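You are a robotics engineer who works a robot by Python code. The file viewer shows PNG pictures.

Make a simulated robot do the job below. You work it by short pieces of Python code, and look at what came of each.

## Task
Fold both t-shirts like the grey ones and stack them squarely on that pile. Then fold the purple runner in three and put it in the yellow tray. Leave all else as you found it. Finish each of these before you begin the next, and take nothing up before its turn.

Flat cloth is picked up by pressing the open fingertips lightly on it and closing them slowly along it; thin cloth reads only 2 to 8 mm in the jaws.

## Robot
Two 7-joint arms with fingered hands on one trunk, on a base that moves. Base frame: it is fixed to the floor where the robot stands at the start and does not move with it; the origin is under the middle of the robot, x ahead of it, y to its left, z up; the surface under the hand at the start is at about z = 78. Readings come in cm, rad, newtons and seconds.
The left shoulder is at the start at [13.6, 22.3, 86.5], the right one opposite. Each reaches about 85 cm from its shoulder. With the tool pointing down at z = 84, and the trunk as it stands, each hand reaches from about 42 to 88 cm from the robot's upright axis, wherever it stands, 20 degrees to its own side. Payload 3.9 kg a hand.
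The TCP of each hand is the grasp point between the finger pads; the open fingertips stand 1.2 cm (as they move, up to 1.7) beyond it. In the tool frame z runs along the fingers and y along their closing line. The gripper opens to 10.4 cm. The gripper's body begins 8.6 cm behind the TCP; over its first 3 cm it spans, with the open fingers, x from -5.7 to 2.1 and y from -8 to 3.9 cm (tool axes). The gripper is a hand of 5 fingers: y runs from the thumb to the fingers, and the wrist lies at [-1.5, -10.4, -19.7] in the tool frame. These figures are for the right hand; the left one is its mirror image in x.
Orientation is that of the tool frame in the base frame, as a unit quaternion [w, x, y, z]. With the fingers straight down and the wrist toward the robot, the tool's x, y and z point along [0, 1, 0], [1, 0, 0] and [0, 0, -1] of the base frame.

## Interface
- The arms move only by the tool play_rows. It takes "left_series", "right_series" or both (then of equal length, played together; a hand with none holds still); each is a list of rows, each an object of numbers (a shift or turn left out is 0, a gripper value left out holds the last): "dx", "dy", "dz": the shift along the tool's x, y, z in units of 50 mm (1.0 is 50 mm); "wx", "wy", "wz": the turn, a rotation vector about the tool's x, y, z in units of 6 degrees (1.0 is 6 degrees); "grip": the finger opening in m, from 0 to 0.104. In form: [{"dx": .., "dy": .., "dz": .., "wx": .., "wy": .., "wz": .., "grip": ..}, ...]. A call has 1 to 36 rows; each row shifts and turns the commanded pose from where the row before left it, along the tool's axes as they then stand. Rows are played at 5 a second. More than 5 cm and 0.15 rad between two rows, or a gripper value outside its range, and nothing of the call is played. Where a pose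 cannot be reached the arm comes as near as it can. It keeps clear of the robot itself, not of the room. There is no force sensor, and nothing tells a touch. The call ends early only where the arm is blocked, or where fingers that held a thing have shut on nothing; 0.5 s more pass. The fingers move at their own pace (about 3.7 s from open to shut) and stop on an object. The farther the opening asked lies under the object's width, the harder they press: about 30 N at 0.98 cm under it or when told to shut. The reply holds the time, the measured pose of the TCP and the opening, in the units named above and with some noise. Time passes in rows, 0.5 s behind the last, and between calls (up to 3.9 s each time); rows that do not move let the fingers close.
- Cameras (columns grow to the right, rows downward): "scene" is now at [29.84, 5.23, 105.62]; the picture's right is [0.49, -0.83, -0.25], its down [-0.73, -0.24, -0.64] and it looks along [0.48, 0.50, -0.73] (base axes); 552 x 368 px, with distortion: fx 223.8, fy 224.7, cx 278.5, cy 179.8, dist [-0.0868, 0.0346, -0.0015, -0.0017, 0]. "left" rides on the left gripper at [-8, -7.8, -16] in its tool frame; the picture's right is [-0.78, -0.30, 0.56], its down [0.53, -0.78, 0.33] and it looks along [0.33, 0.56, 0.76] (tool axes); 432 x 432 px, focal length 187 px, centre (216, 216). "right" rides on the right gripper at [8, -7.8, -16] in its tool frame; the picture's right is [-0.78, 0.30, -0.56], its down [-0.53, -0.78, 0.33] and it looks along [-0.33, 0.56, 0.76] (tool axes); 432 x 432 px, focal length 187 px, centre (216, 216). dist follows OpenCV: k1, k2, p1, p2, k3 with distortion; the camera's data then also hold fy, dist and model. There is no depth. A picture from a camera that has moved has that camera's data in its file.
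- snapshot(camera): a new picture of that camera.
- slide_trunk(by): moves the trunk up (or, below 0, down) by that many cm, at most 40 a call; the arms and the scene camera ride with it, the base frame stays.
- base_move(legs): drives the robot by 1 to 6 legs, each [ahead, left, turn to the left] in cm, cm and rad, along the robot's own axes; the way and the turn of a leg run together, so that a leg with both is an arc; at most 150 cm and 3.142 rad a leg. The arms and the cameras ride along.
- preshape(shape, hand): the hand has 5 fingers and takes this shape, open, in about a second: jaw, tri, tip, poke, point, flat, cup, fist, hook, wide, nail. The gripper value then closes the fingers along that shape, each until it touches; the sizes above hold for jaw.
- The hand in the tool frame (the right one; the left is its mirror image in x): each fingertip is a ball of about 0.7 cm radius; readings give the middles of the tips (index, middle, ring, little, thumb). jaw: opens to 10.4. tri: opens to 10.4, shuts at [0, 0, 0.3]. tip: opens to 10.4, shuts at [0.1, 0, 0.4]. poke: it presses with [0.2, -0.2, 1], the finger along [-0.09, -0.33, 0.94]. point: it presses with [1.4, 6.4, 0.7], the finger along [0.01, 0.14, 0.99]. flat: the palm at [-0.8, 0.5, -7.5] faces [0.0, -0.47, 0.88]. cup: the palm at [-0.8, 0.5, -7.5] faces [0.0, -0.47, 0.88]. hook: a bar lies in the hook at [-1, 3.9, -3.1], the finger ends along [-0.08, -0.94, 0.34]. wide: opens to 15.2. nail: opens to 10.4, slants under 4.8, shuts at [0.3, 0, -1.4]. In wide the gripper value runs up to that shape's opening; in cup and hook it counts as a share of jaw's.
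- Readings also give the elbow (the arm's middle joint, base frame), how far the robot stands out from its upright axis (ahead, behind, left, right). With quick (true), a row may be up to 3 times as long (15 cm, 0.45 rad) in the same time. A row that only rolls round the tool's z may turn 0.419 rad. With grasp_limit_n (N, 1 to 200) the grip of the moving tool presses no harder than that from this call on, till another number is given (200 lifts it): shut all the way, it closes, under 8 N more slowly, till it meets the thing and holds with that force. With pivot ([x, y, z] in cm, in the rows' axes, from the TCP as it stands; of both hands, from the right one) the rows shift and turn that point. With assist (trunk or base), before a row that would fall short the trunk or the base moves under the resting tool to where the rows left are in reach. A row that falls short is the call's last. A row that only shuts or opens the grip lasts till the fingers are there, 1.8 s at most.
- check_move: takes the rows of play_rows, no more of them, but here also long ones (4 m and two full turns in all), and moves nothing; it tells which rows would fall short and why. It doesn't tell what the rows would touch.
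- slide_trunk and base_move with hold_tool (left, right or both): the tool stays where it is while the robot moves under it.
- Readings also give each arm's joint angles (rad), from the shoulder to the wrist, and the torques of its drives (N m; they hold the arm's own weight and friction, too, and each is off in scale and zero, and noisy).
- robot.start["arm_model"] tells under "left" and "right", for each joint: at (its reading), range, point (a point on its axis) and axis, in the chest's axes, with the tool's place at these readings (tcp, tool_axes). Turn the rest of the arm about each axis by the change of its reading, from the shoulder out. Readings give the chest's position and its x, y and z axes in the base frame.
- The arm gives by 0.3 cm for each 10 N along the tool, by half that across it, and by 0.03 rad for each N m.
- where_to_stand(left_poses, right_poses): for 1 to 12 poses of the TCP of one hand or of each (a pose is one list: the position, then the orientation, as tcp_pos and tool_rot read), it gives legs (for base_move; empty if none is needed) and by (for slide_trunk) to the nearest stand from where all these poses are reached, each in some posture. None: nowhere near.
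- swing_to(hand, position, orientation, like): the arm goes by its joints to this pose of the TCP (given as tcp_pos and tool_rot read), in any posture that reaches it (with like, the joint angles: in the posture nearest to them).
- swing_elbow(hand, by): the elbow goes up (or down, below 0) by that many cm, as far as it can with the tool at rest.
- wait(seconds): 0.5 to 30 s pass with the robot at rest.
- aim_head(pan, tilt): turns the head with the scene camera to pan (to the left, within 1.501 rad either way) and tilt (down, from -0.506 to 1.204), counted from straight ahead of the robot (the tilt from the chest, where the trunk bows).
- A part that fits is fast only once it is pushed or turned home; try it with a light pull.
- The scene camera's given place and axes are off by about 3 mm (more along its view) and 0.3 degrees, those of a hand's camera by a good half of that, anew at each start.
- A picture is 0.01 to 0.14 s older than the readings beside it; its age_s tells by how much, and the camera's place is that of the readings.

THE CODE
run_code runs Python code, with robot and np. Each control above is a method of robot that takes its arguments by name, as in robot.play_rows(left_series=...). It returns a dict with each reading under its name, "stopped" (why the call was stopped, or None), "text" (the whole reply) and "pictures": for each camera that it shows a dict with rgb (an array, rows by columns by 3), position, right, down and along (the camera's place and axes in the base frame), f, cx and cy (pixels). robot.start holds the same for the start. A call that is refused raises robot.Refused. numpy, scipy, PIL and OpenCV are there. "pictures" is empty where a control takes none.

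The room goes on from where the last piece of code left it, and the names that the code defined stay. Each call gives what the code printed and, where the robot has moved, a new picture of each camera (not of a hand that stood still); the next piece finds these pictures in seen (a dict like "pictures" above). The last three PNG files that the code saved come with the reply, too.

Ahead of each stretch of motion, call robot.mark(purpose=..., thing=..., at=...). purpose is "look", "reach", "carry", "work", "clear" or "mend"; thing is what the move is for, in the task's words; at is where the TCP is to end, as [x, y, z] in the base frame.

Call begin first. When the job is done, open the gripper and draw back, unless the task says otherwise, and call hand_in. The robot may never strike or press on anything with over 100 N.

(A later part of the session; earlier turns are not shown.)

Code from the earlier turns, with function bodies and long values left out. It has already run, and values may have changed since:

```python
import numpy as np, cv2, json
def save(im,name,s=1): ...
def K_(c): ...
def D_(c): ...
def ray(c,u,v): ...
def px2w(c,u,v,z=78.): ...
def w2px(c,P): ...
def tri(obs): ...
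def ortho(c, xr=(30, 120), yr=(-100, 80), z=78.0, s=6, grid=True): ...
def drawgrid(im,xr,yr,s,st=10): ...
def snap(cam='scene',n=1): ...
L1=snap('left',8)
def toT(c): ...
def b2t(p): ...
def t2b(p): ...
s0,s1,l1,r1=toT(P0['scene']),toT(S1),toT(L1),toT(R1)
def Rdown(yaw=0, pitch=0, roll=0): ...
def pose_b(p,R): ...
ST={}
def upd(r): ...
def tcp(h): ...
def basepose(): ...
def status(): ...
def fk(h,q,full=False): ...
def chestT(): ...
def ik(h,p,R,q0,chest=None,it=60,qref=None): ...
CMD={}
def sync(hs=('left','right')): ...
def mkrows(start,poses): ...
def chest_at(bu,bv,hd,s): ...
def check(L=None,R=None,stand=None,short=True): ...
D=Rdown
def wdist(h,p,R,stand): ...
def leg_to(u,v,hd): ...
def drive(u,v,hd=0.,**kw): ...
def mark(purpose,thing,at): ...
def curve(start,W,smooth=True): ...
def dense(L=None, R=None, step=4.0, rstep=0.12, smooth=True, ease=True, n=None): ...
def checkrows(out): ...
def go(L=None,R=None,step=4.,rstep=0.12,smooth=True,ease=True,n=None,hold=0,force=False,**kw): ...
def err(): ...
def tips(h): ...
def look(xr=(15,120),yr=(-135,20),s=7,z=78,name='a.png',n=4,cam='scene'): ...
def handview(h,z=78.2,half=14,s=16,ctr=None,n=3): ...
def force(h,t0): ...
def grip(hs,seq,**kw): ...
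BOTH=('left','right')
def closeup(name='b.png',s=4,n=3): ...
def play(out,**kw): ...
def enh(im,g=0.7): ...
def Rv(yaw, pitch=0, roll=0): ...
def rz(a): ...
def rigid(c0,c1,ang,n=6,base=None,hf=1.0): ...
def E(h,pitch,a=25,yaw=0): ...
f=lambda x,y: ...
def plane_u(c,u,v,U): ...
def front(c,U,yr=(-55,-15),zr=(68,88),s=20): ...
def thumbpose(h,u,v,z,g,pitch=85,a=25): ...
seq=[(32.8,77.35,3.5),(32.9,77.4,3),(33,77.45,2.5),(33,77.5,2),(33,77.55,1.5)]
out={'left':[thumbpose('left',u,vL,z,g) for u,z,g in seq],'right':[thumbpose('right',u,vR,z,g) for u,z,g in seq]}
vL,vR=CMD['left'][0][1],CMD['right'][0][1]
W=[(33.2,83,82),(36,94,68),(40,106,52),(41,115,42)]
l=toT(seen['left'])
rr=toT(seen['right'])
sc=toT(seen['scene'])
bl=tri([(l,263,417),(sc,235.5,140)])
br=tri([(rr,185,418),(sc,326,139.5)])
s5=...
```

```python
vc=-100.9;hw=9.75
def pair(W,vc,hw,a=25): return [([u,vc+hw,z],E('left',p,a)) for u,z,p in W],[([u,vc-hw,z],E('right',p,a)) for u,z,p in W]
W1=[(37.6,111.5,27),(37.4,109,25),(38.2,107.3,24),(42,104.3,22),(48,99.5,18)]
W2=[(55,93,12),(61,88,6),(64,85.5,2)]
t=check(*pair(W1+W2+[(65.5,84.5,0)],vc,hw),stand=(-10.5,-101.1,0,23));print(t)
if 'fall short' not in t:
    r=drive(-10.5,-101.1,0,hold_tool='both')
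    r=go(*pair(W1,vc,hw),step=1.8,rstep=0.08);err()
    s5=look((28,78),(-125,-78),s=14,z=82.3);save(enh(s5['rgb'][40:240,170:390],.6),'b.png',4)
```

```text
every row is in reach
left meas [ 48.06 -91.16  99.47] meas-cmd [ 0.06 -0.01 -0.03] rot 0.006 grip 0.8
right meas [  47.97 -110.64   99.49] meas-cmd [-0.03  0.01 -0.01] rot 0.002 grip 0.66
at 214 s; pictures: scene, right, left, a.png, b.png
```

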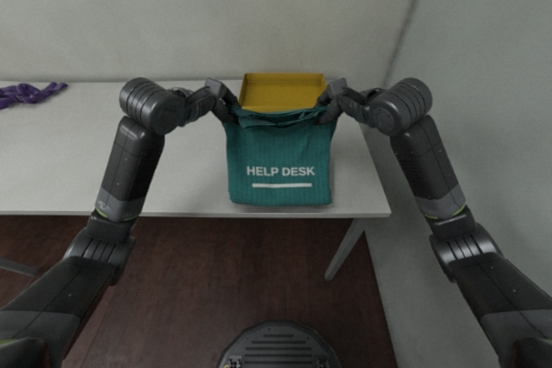

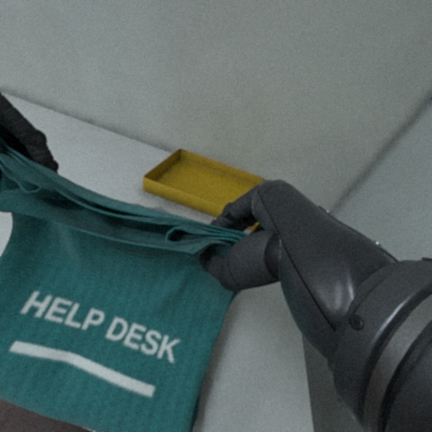

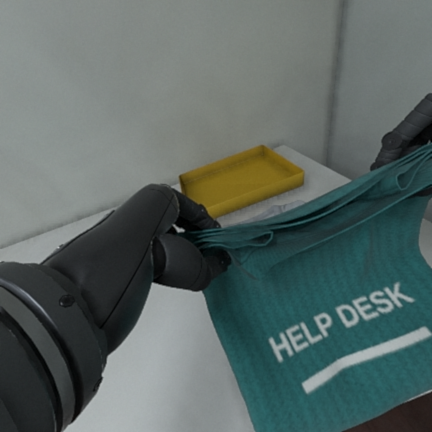

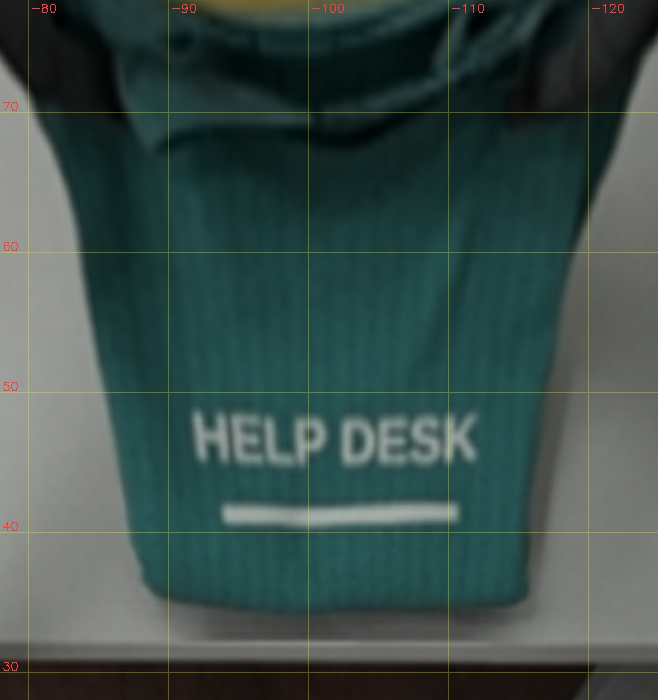

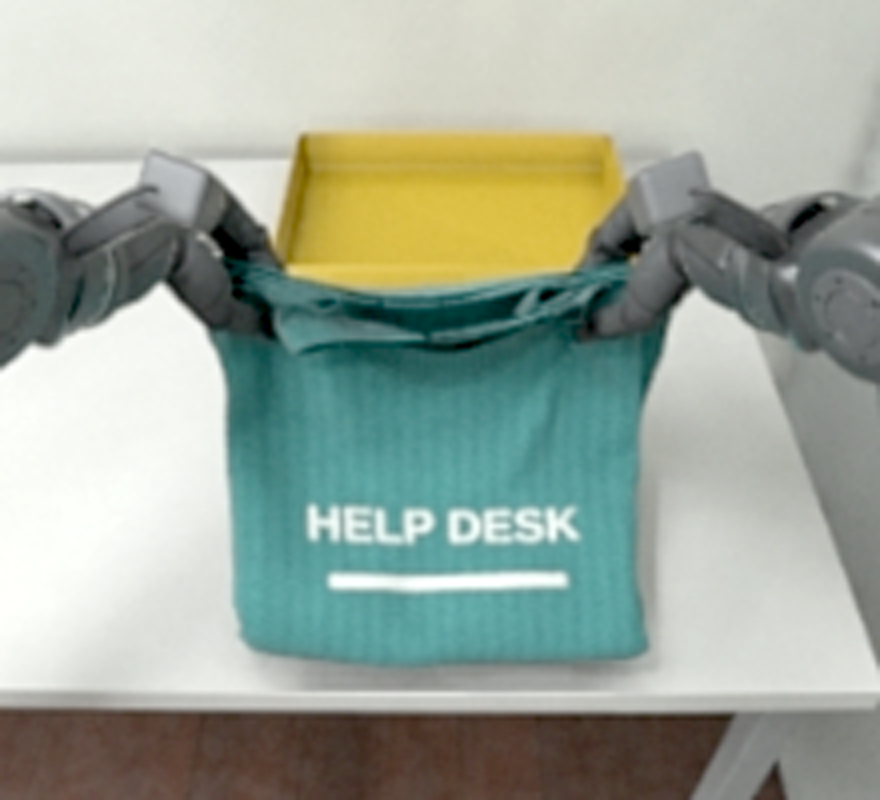

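```python
r=go(*pair([(55,93.5,12),(60.5,88.5,6),(63.3,85.8,2)],vc,hw),step=1.8,rstep=0.08);err()
s5=look((28,78),(-125,-78),s=14,z=82.3);save(enh(s5['rgb'][40:240,170:390],.6),'b.png',4)
```

```text
left meas [ 63.36 -91.18  85.82] meas-cmd [ 0.06 -0.03  0.02] rot 0.006 grip 0.8
right meas [  63.3  -110.6    85.84] meas-cmd [-0.    0.05  0.04] rot 0.006 grip 0.66
at 218 s; pictures: scene, right, left, a.png, b.png
```

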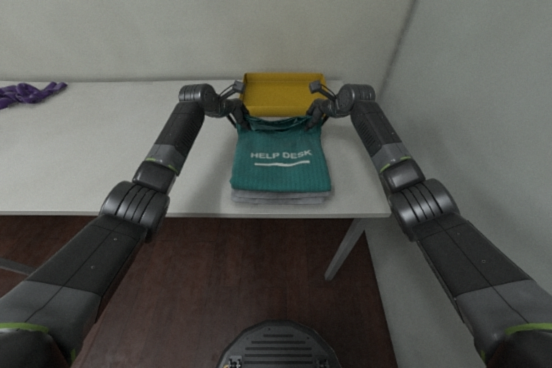

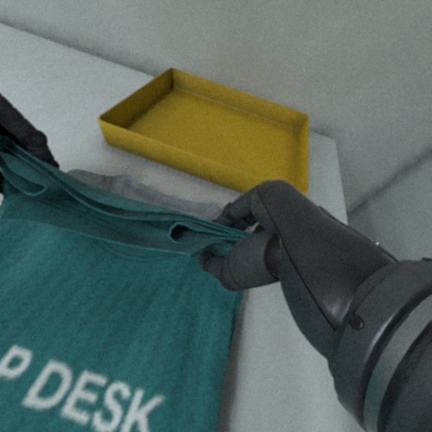

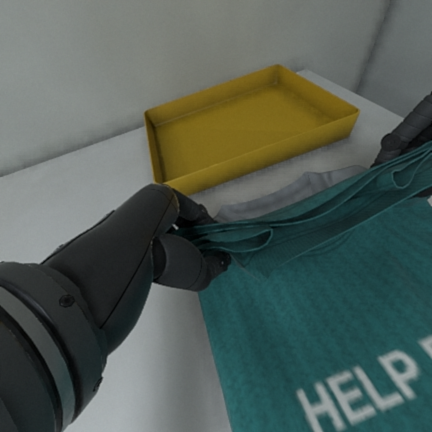

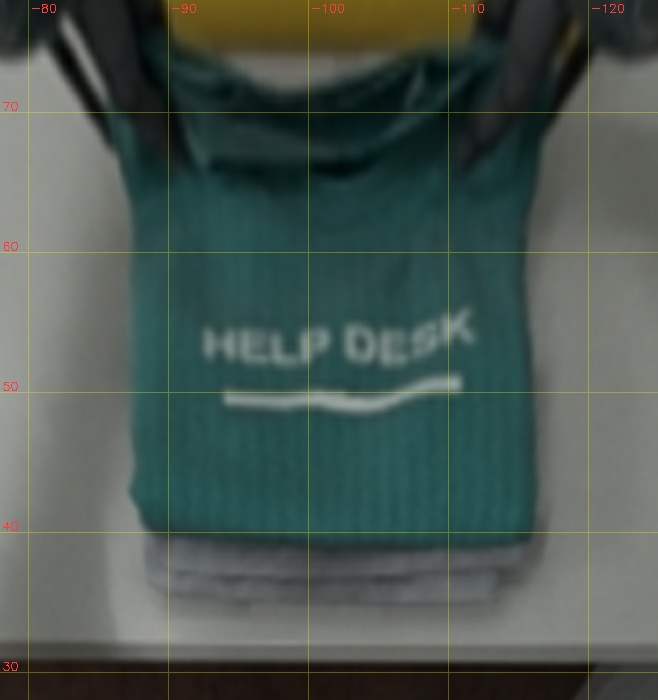

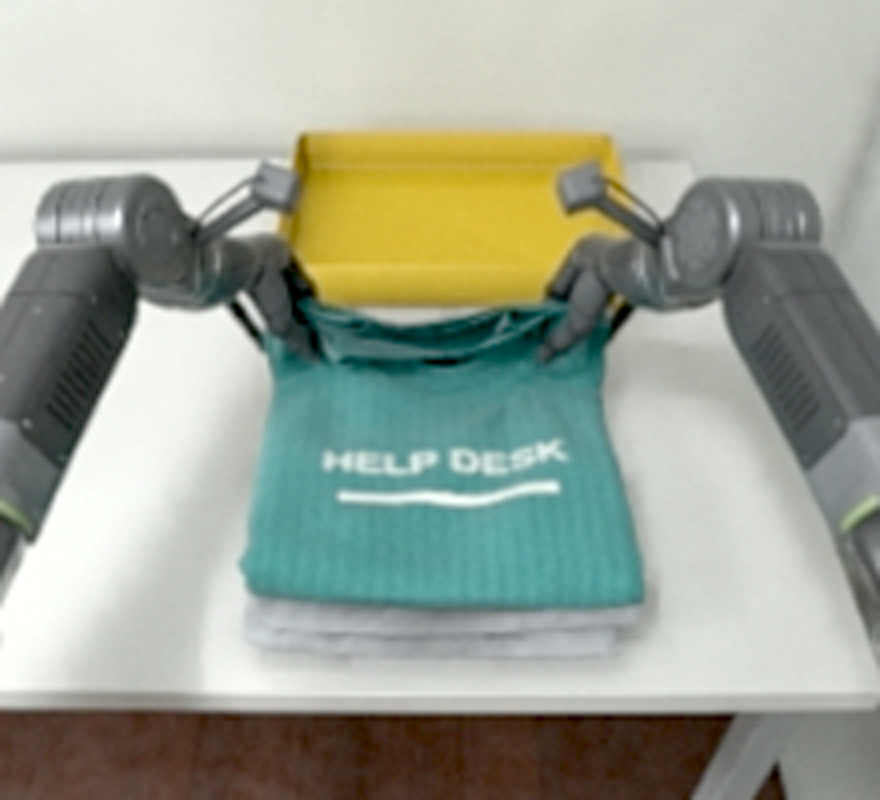

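```python
for stand in [(8,-101.1,0,23),(12,-101.1,0,23),(12,-101.1,0,30)]:
  for p in (-30,-45):
    print(stand,p,check(*pair([(63.3,85.8,2),(63.5,85.6,p/2),(63.7,85.3,p),(68,87,p)],vc,hw),stand=stand))
```

```text
(8, -101.1, 0, 23) -30 every row is in reach
(8, -101.1, 0, 23) -45 every row is in reach
(12, -101.1, 0, 23) -30 every row is in reach
(12, -101.1, 0, 23) -45 every row is in reach
(12, -101.1, 0, 30) -30 every row is in reach
(12, -101.1, 0, 30) -45 every row is in reach
at 224 s; pictures: scene
```

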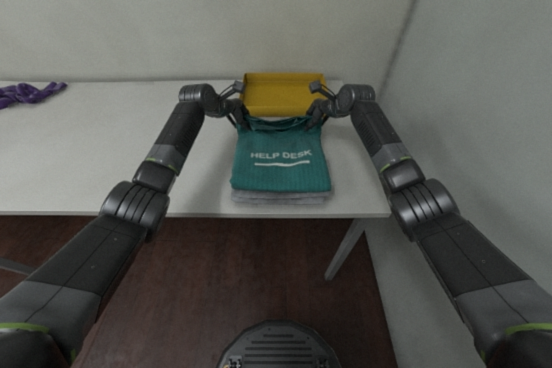

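```python
r=drive(8.5,-101.1,0,hold_tool='both');status()
r=go(*pair([(63.5,85.7,-22),(63.8,85.3,-45)],vc,hw),step=1.8,rstep=0.1);err();status()
s5=look((28,78),(-125,-78),s=14,z=82.8);save(enh(s5['rgb'][70:290,150:410],.6),'b.png',4)
```

```text
t 230.2 stopped None base [ 8.51100e+00 -1.00563e+02 -3.00000e-03] chest [   8.4 -100.7  111.4] bow 5.5 trunk [-23.0, 16.2] out [60.0, 40.0, 41.0, 43.0] head [-0.002, 0.78]
left [ 63.37 -91.08  85.81] z [ 0.03 -0.42 -0.91] y [ 1.   -0.    0.03] grip 0.8 elbow [ 31. -67.  87.] q [ 0.7   0.39 -0.46  1.86  0.59 -1.39  0.77]
right [  63.33 -110.57   85.84] z [ 0.03  0.43 -0.9 ] y [ 1.   -0.    0.03] grip 0.66 elbow [  31. -136.   88.] q [ 0.73  0.46 -0.52  1.86  0.63 -1.35  0.83]
left meas [ 63.81 -91.2   85.38] meas-cmd [ 0.01 -0.05  0.08] rot 0.006 grip 0.8
right meas [  63.81 -110.62   85.32] meas-cmd [0.01 0.03 0.02] rot 0.004 grip 0.56
t 233.3 stopped None base [ 8.50200e+00 -1.00559e+02 -3.00000e-03] chest [   8.6 -100.7  111.3] bow 5.6 trunk [-23.0, 16.2] out [65.0, 40.0, 36.0, 36.0] head [-0.002, 0.78]
left [ 63.81 -91.2   85.38] z [-0.64 -0.42 -0.64] y [ 0.71 -0.   -0.7 ] grip 0.8 elbow [ 41. -72.  96.] q [ 1.14  0.23 -0.57  1.06  1.01 -1.85  0.78]
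right [  63.81 -110.62   85.32] z [-0.64  0.43 -0.64] y [ 0.71  0.   -0.71] grip 0.56 elbow [  41. -129.   96.] q [ 1.14  0.23 -0.55  1.05  0.99 -1.86  0.77]
at 234 s; pictures: scene, right, left, a.png, b.png
```

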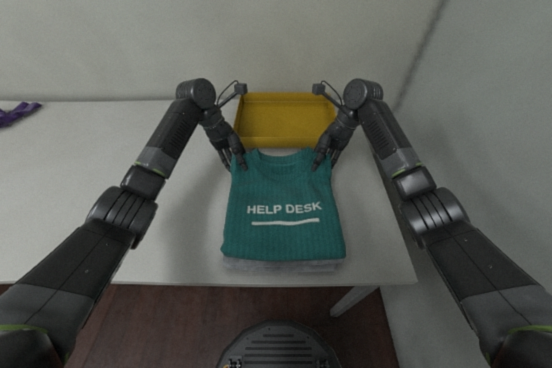

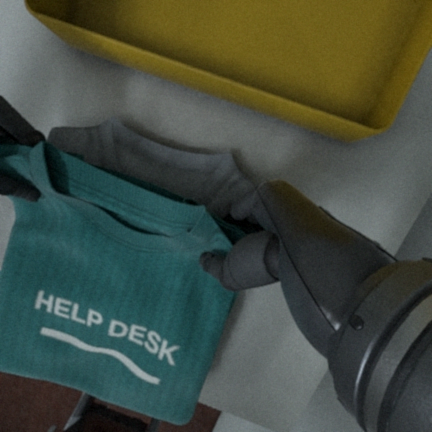

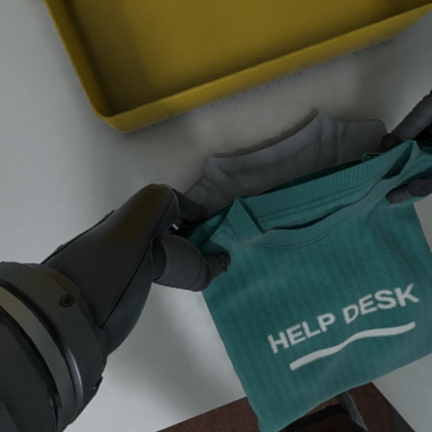

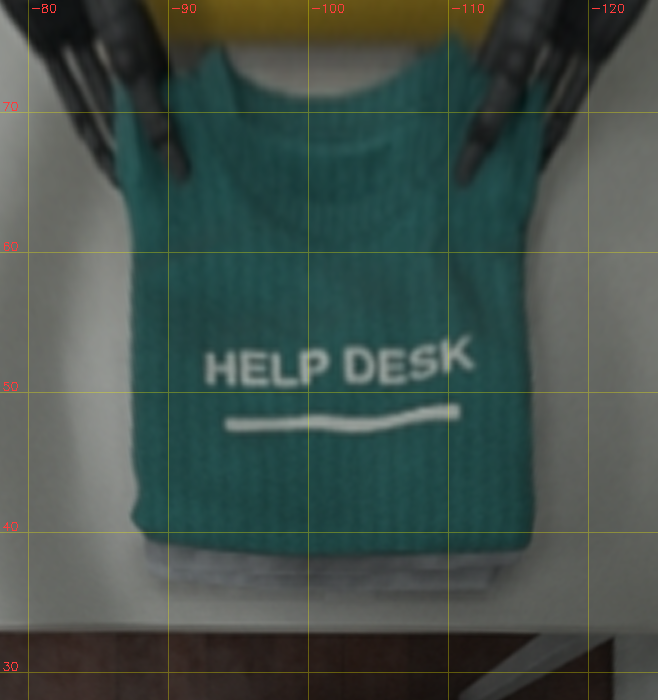

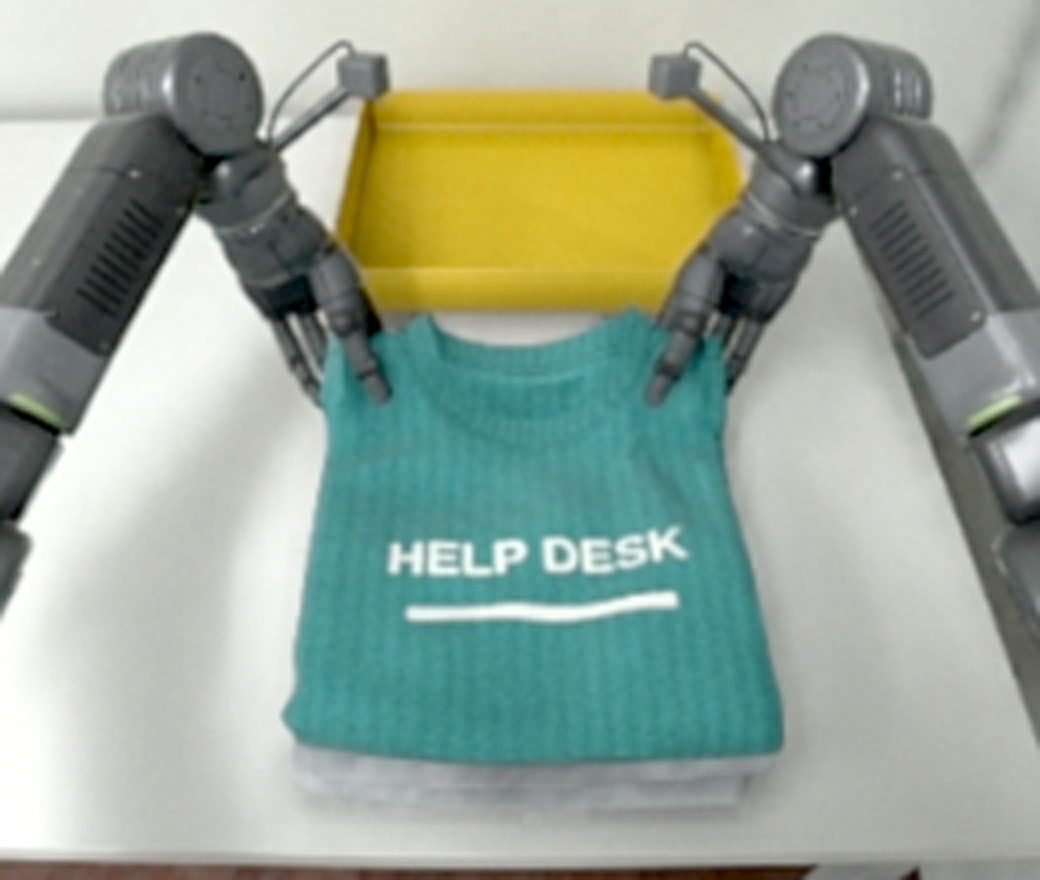

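```python
mark('clear','teal t-shirt',[66,-84,95])
W={}
for h,s in(('left',1),('right',-1)):
    p,R=CMD[h];W[h]=[(p-0.8*R[:,1],R,3.0)]
r=go(W['left'],W['right'],n=5,ease=False)
for h,s in(('left',1),('right',-1)):
    p,R=CMD[h];W[h]=[(p+[1.5,3*s,-0.2],R,3.2),(p+[3,6.5*s,0.3],R,3.2),(p+[2,8*s,5],E(h,-35),4),(p+[-4,8*s,12],E(h,-10,15),5)]
r=go(W['left'],W['right'],step=2,rstep=0.12);err();status()
s5=look((28,78),(-125,-78),s=14,z=82.8);save(enh(s5['rgb'][70:290,150:410],.6),'b.png',4)
```

```text
left meas [ 59.24 -83.15  97.84] meas-cmd [ 0.01  0.   -0.03] rot 0.006 grip 4.83
right meas [  59.23 -118.61   97.85] meas-cmd [-0.    0.04 -0.02] rot 0.003 grip 4.72
t 239.6 stopped None base [ 8.50200e+00 -1.00559e+02 -3.00000e-03] chest [   8.5 -100.7  111.4] bow 5.5 trunk [-23.0, 16.2] out [58.0, 40.0, 50.0, 50.0] head [-0.002, 0.78]
left [ 59.24 -83.15  97.84] z [-0.17 -0.26 -0.95] y [ 0.98 -0.   -0.17] grip 4.83 elbow [ 36. -58. 100.] q [ 1.16  0.69 -0.63  1.88  1.08 -1.75  0.92]
right [  59.23 -118.61   97.85] z [-0.17  0.26 -0.95] y [ 0.98  0.   -0.18] grip 4.72 elbow [  36. -143.  100.] q [ 1.16  0.69 -0.62  1.88  1.08 -1.76  0.91]
at 240 s; pictures: scene, right, left, a.png, b.png
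```

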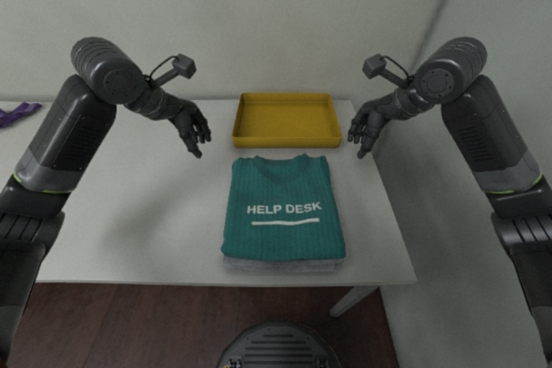

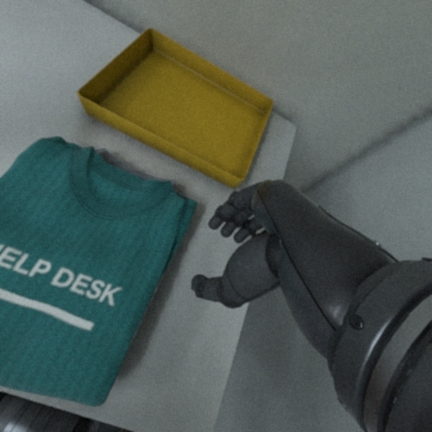

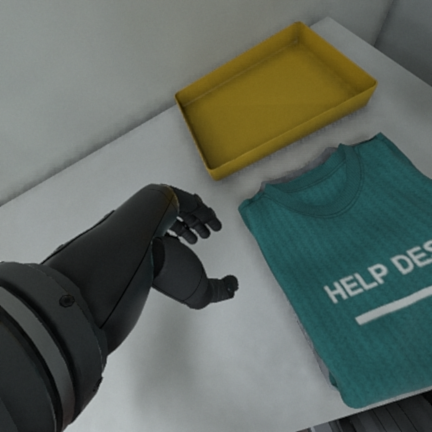

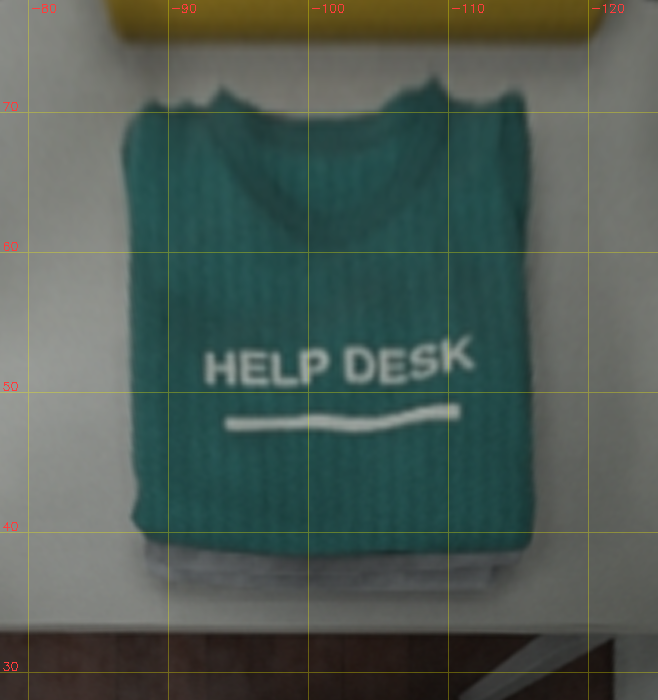

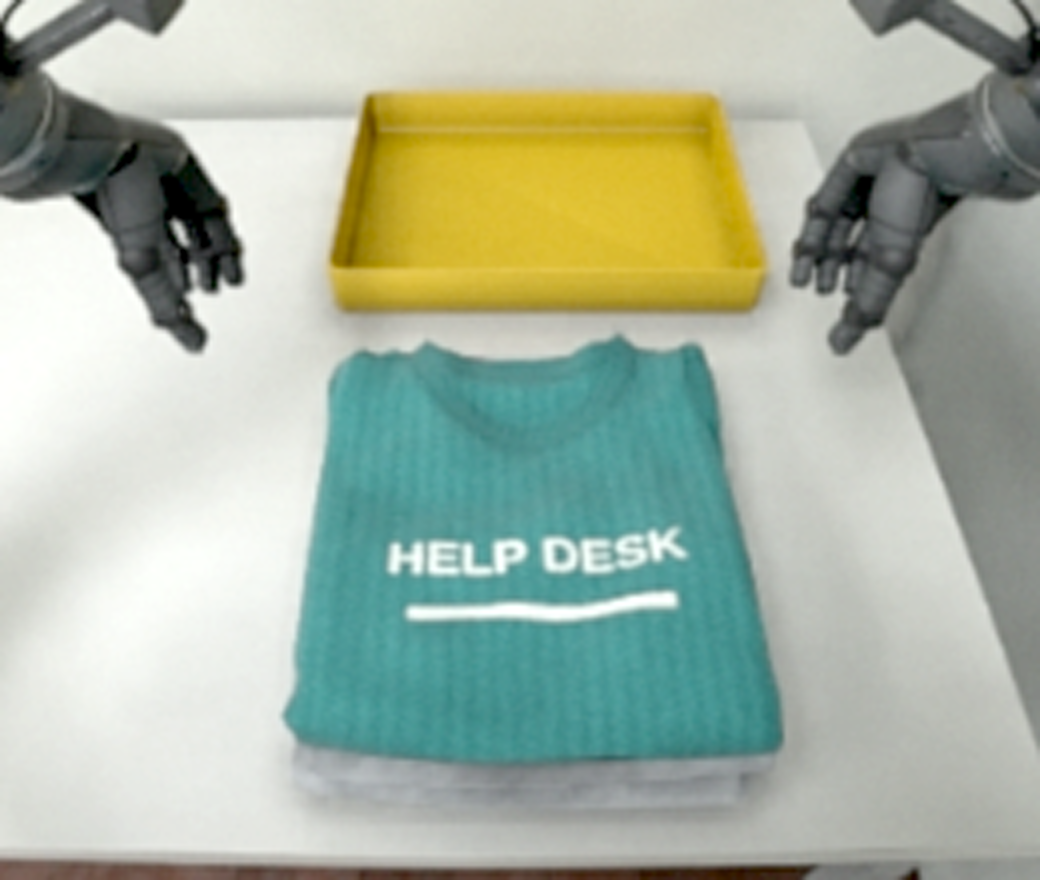

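```python
l=toT(seen['left']);rr=toT(seen['right']);g=lambda x,y:(150+x/4-.4,70+y/4-.4)
for nm,a,b,c in [('NL',(333,268),(210,170),(78,93)),('NR',(764,270),(377,83),(237,182)),('FL',(369,93),(175,94),(151,28)),('FR',(716,95),(300,21),(273,101))]:
    print(nm,tri([(s5,*g(*a)),(l,*b),(rr,*c)]))
print('bar',tri([(s5,*g(407,613)),(l,357,321)]),tri([(s5,*g(677,600)),(rr,93,326)]))
print('neck',tri([(s5,*g(525,447)),(l,330,219),(rr,104,220)]))
PILE1=s5
```

```text
NL (array([ 80.24138167, -85.17880534,  83.12120836]), [array([-0.5, -0. ]), array([ 0.4, -0.7]), array([0.2, 0.6])])
NR (array([  79.60330241, -121.44888149,   83.31025307]), [array([-1.3,  0.3]), array([1.7, 1.8]), array([ 2.2, -1.5])])
FL (array([109.38481325, -85.09420764,  83.02038017]), [array([-0.5,  0. ]), array([ 0.2, -0.9]), array([0.1, 0.9])])
FR (array([ 109.25848832, -122.20937668,   83.0812176 ]), [array([-0.4, -0.3]), array([ 0.1, -0.9]), array([-0.2,  1.3])])
bar (array([ 46.5379283 , -94.37401089,  84.9406927 ]), [array([ 0., -0.]), array([-0.,  0.])]) (array([  46.8823029 , -110.21446993,   85.77536525]), [array([-0.1, -0.1]), array([0.2, 0.2])])
neck (array([  60.87770055, -101.36509411,   81.19599186]), [array([-0.4,  3.6]), array([ 3.6, -4.2]), array([-2.5, -4.3])])
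at 240 s; pictures: none, as the robot has not moved
```

```python
mark('reach','orange t-shirt',[50,24,90])
r=drive(0,12,0);status()
s5=toT(snap('scene',8));l=toT(snap('left',8));rr=toT(snap('right',8))
u,v=w2px(s5,[58,25,82])[0].astype(int)
save(enh(s5['rgb'][v-60:v+60,u-70:u+70],.7),'a.png',7)
save(enh(l['rgb'],.7),'b.png',2.3);save(enh(rr['rgb'],.7),'c.png',2.3)
```

```text
t 245.7 stopped None base [-0.866 12.195  0.017] chest [ -1.   11.9 111.4] bow 5.5 trunk [-23.0, 16.1] out [58.0, 40.0, 50.0, 50.0] head [-0.002, 0.78]
left [49.42 30.29 97.87] z [-0.16 -0.26 -0.95] y [ 0.98  0.01 -0.17] grip 4.83 elbow [ 26.  55. 100.] q [ 1.16  0.69 -0.63  1.88  1.08 -1.75  0.92]
right [50.   -5.19 97.83] z [-0.17  0.25 -0.95] y [ 0.98  0.02 -0.17] grip 4.72 elbow [ 27. -30. 100.] q [ 1.16  0.69 -0.62  1.88  1.08 -1.75  0.91]
at 246 s; pictures: scene, right, left, a.png, b.png, c.png
```

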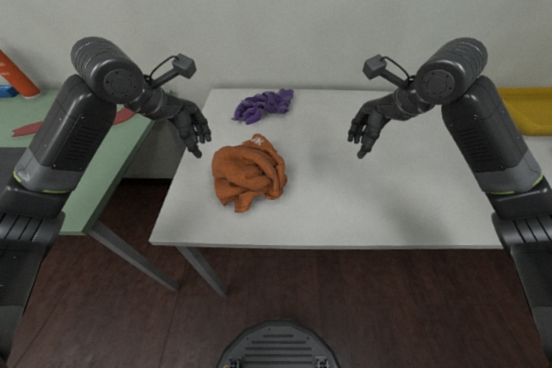

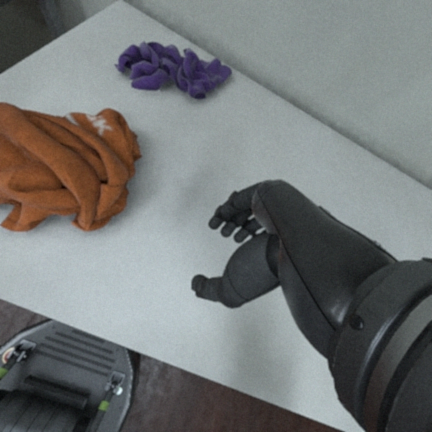

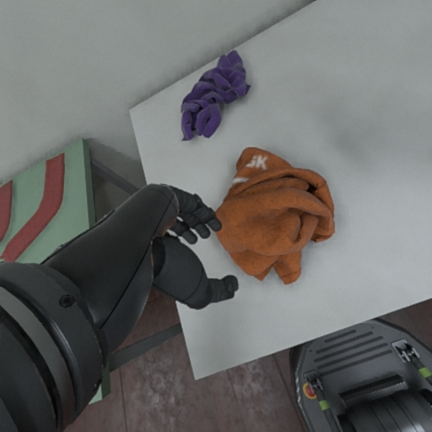

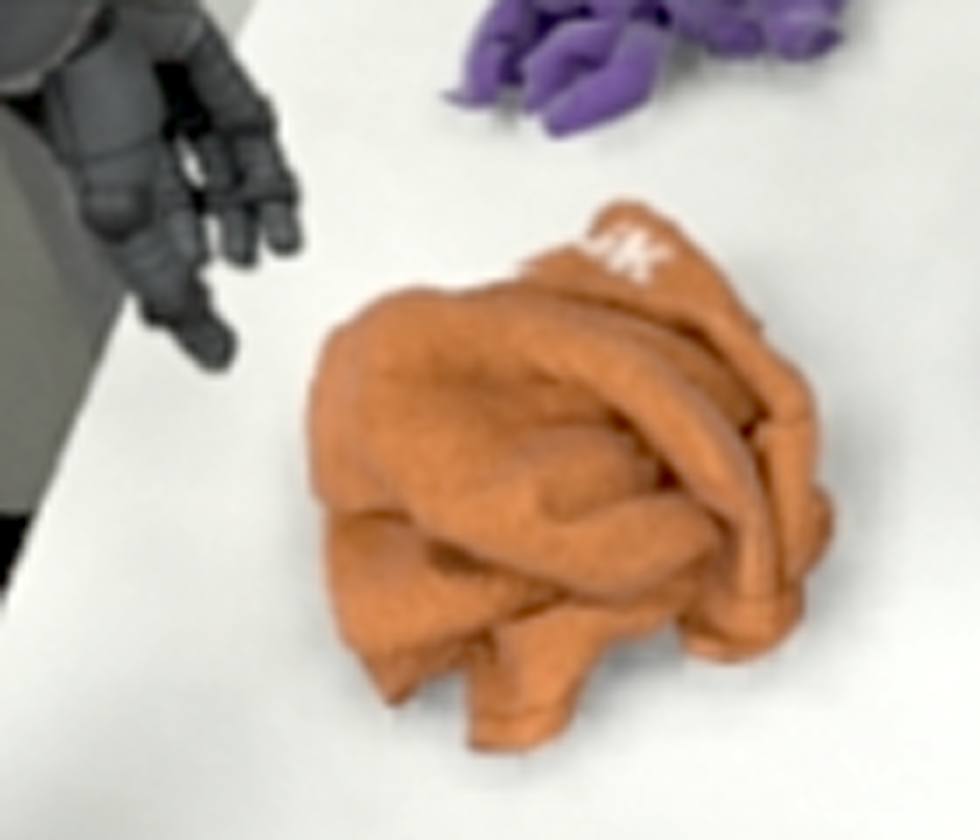

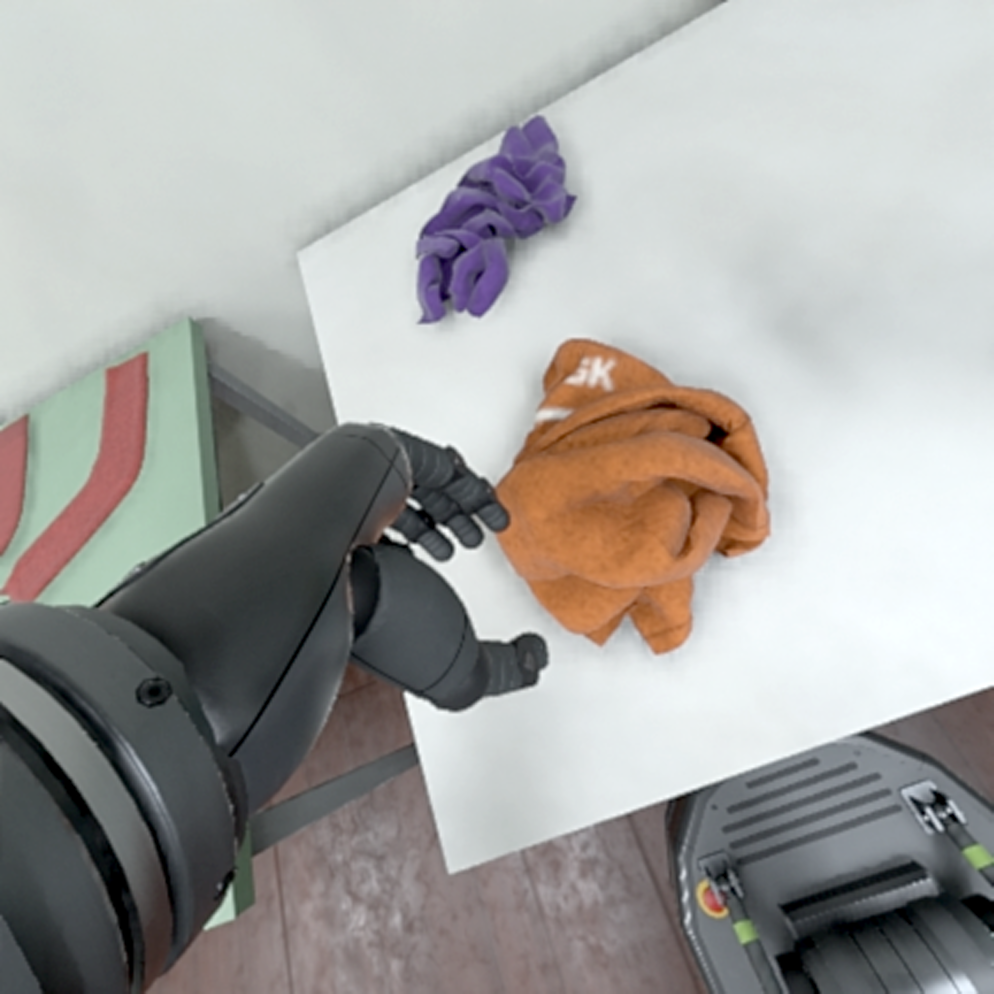

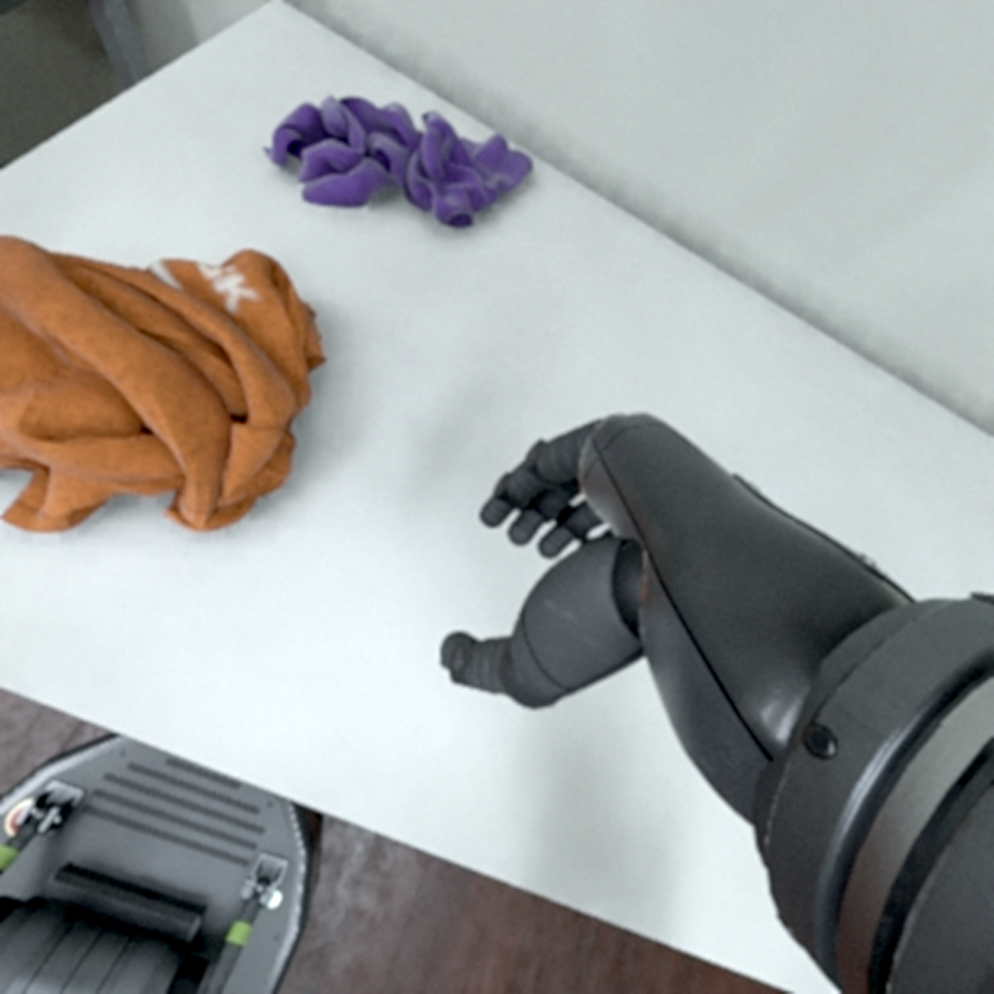

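```python
g=lambda x,y:(u-70+x/7-.43,v-60+y/7-.43);f=lambda x,y:(x/2.3-.28,y/2.3-.28)
print(tri([(s5,*g(472,746)),(l,*f(657,654)),(rr,*f(3,517))]))
print(tri([(s5,*g(398,703)),(l,*f(601,645))]))
print(tri([(s5,*g(735,657)),(l,*f(740,555)),(rr,*f(205,529))]))
xr,yr=(38,76),(4,42)
save(np.hstack([drawgrid(enh(ortho(c,xr,yr,z=79.5,s=13,grid=False),.8),xr,yr,13,5) for c in (l1,l,rr)]),'a.png')
save(enh(L1['rgb'][290:420,240:370],.8),'b.png',7)
```

```text
(array([43.83762858, 24.7110547 , 78.81352121]), [array([-0.2, -0. ]), array([ 0.2, -0.1]), array([0.2, 0.1])])
(array([46.03951027, 28.27961425, 78.33121818]), [array([-0.7,  0.2]), array([ 0.8, -0.8])])
(array([48.87630282, 14.4849195 , 76.99075401]), [array([-0.2,  1.9]), array([ 1.2, -3.1]), array([-2.1, -1.3])])
at 246 s; pictures: a.png, b.png
```

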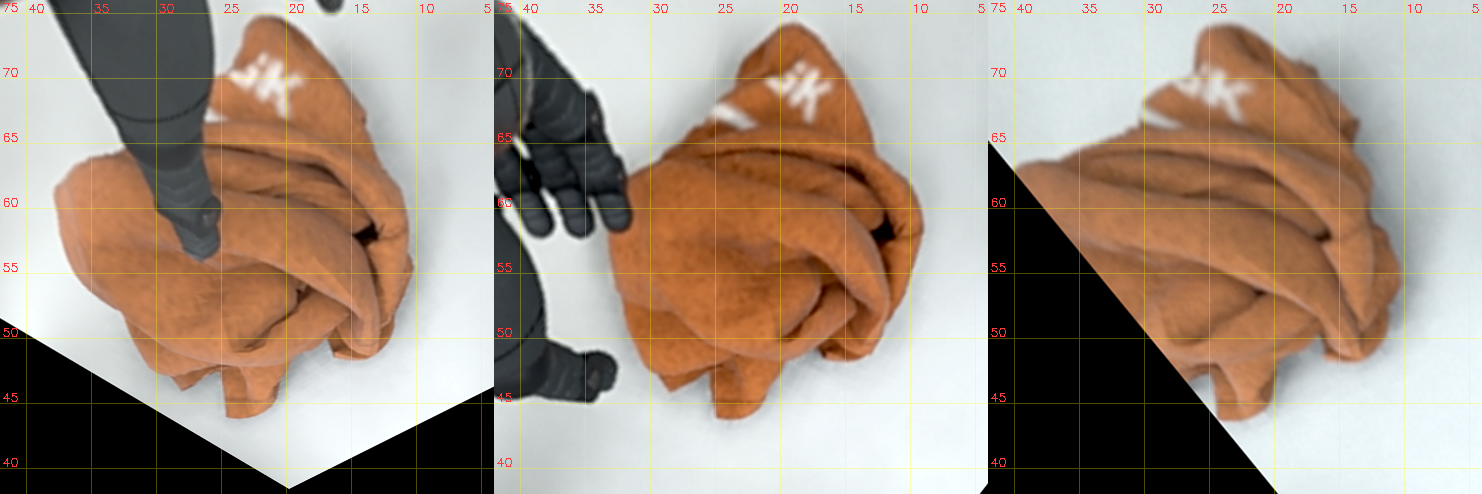

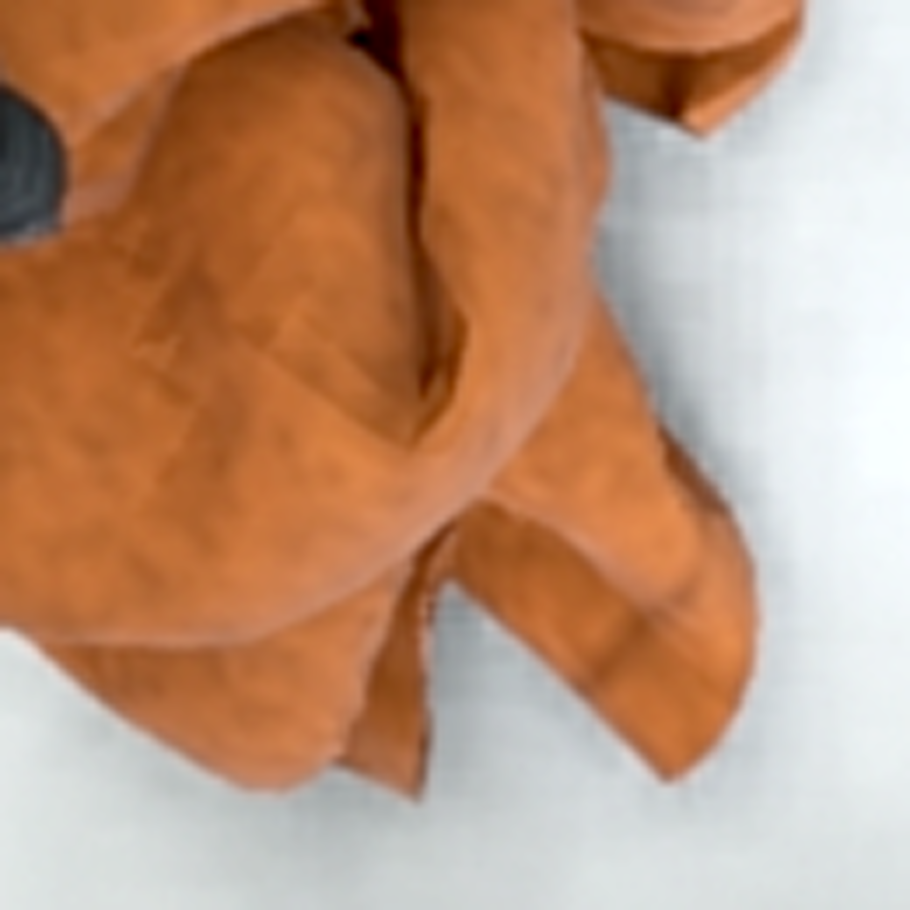

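```python
gp=np.array([45.4,22.7])
mark('reach','orange t-shirt',[*gp,79.3])
r=go([([44,25,91],D(-55),5.6),([*gp,83.5],D(-85),5.6)],step=3,rstep=0.14)
status();save(handview('left',z=79,half=12,s=20),'a.png');closeup()
```

```text
t 248.8 stopped None base [-0.871 12.208  0.017] chest [ -1.1  12.  111.4] bow 5.5 trunk [-23.0, 16.1] out [58.0, 40.0, 48.0, 50.0] head [-0.002, 0.78]
left [45.37 22.73 83.49] z [ 0.  0. -1.] y [ 0.09 -1.    0.  ] grip 5.49 elbow [24. 52. 94.] q [ 0.96  0.61 -0.8   1.72  1.43 -1.41 -0.67]
right [49.99 -5.13 97.85] z [-0.17  0.25 -0.95] y [ 0.98  0.02 -0.17] grip 4.72 elbow [ 27. -30. 100.] q [ 1.16  0.69 -0.62  1.88  1.08 -1.75  0.91]
at 249 s; pictures: scene, left, a.png, b.png
```

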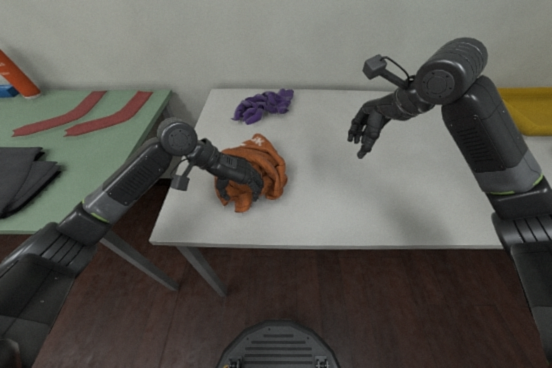

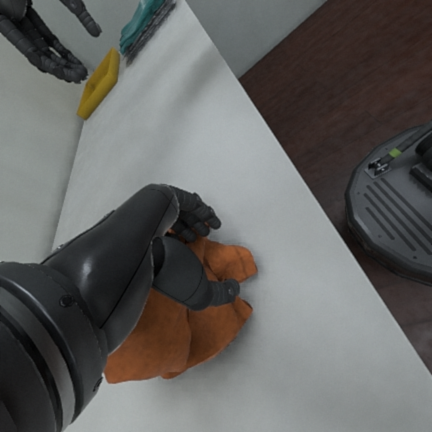

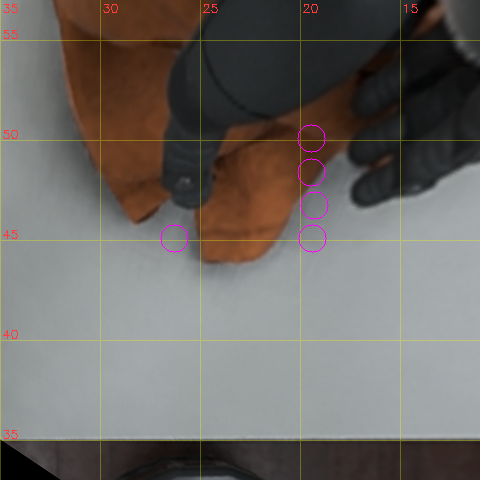

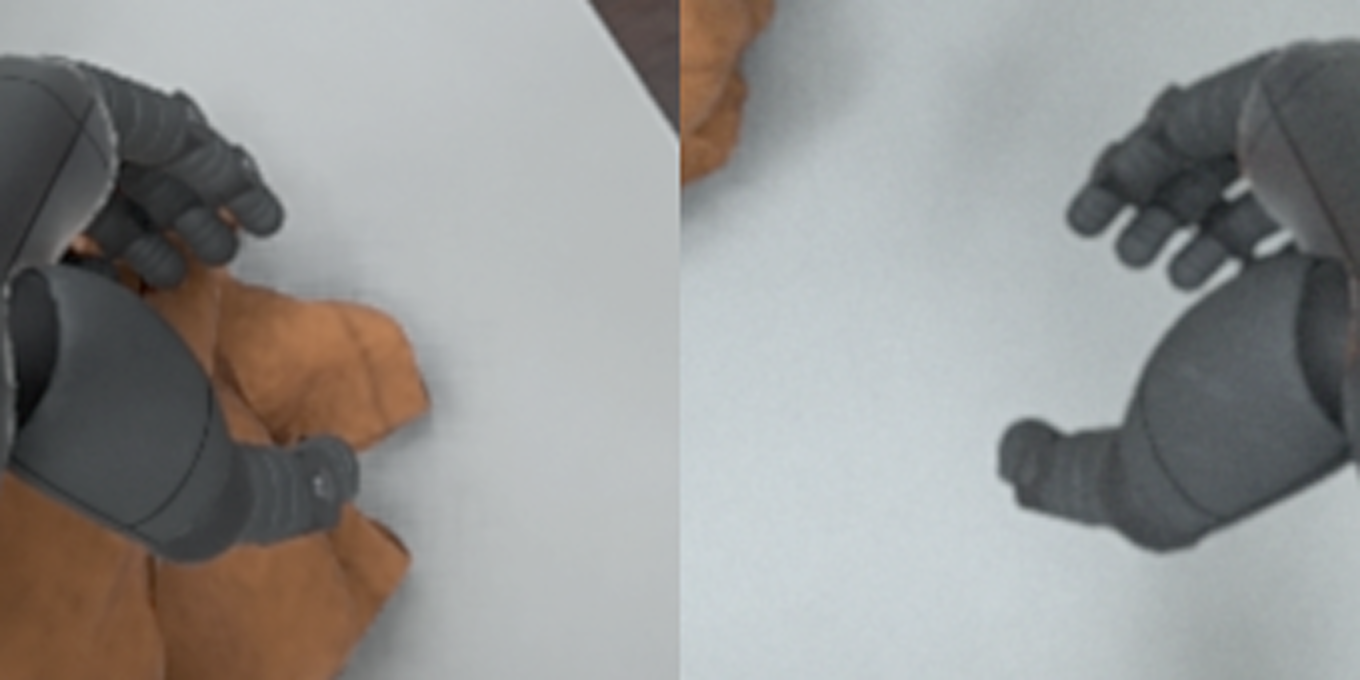

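```python
gp=np.array([45.9,22.8])
r=go([([*gp,79.2],D(-85))],step=1.5);err()
r=grip(['left'],[5,4.4,3.8,3.2,2.6,2,1.4,0,0],grasp_limit_n=18);err();print(ST['left_fingertips']);closeup()
```

```text
left meas [45.86 22.75 79.38] meas-cmd [-0.04 -0.05  0.18] rot 0.006 grip 5.53
right meas [49.95 -5.13 97.87] meas-cmd [-0.05  0.06  0.04] rot 0.004 grip 4.72
left meas [45.89 22.72 79.36] meas-cmd [-0.01 -0.08  0.16] rot 0.008 grip 1.36
right meas [49.97 -5.15 97.85] meas-cmd [-0.03  0.03  0.02] rot 0.002 grip 4.72
[[-0.58, 1.29, 0.25], [1.2, 1.44, 0.29], [2.81, 1.09, -0.08], [4.32, 1.3, -1.25], [-0.23, -0.29, -0.03]]
at 253 s; pictures: scene, left, b.png
```

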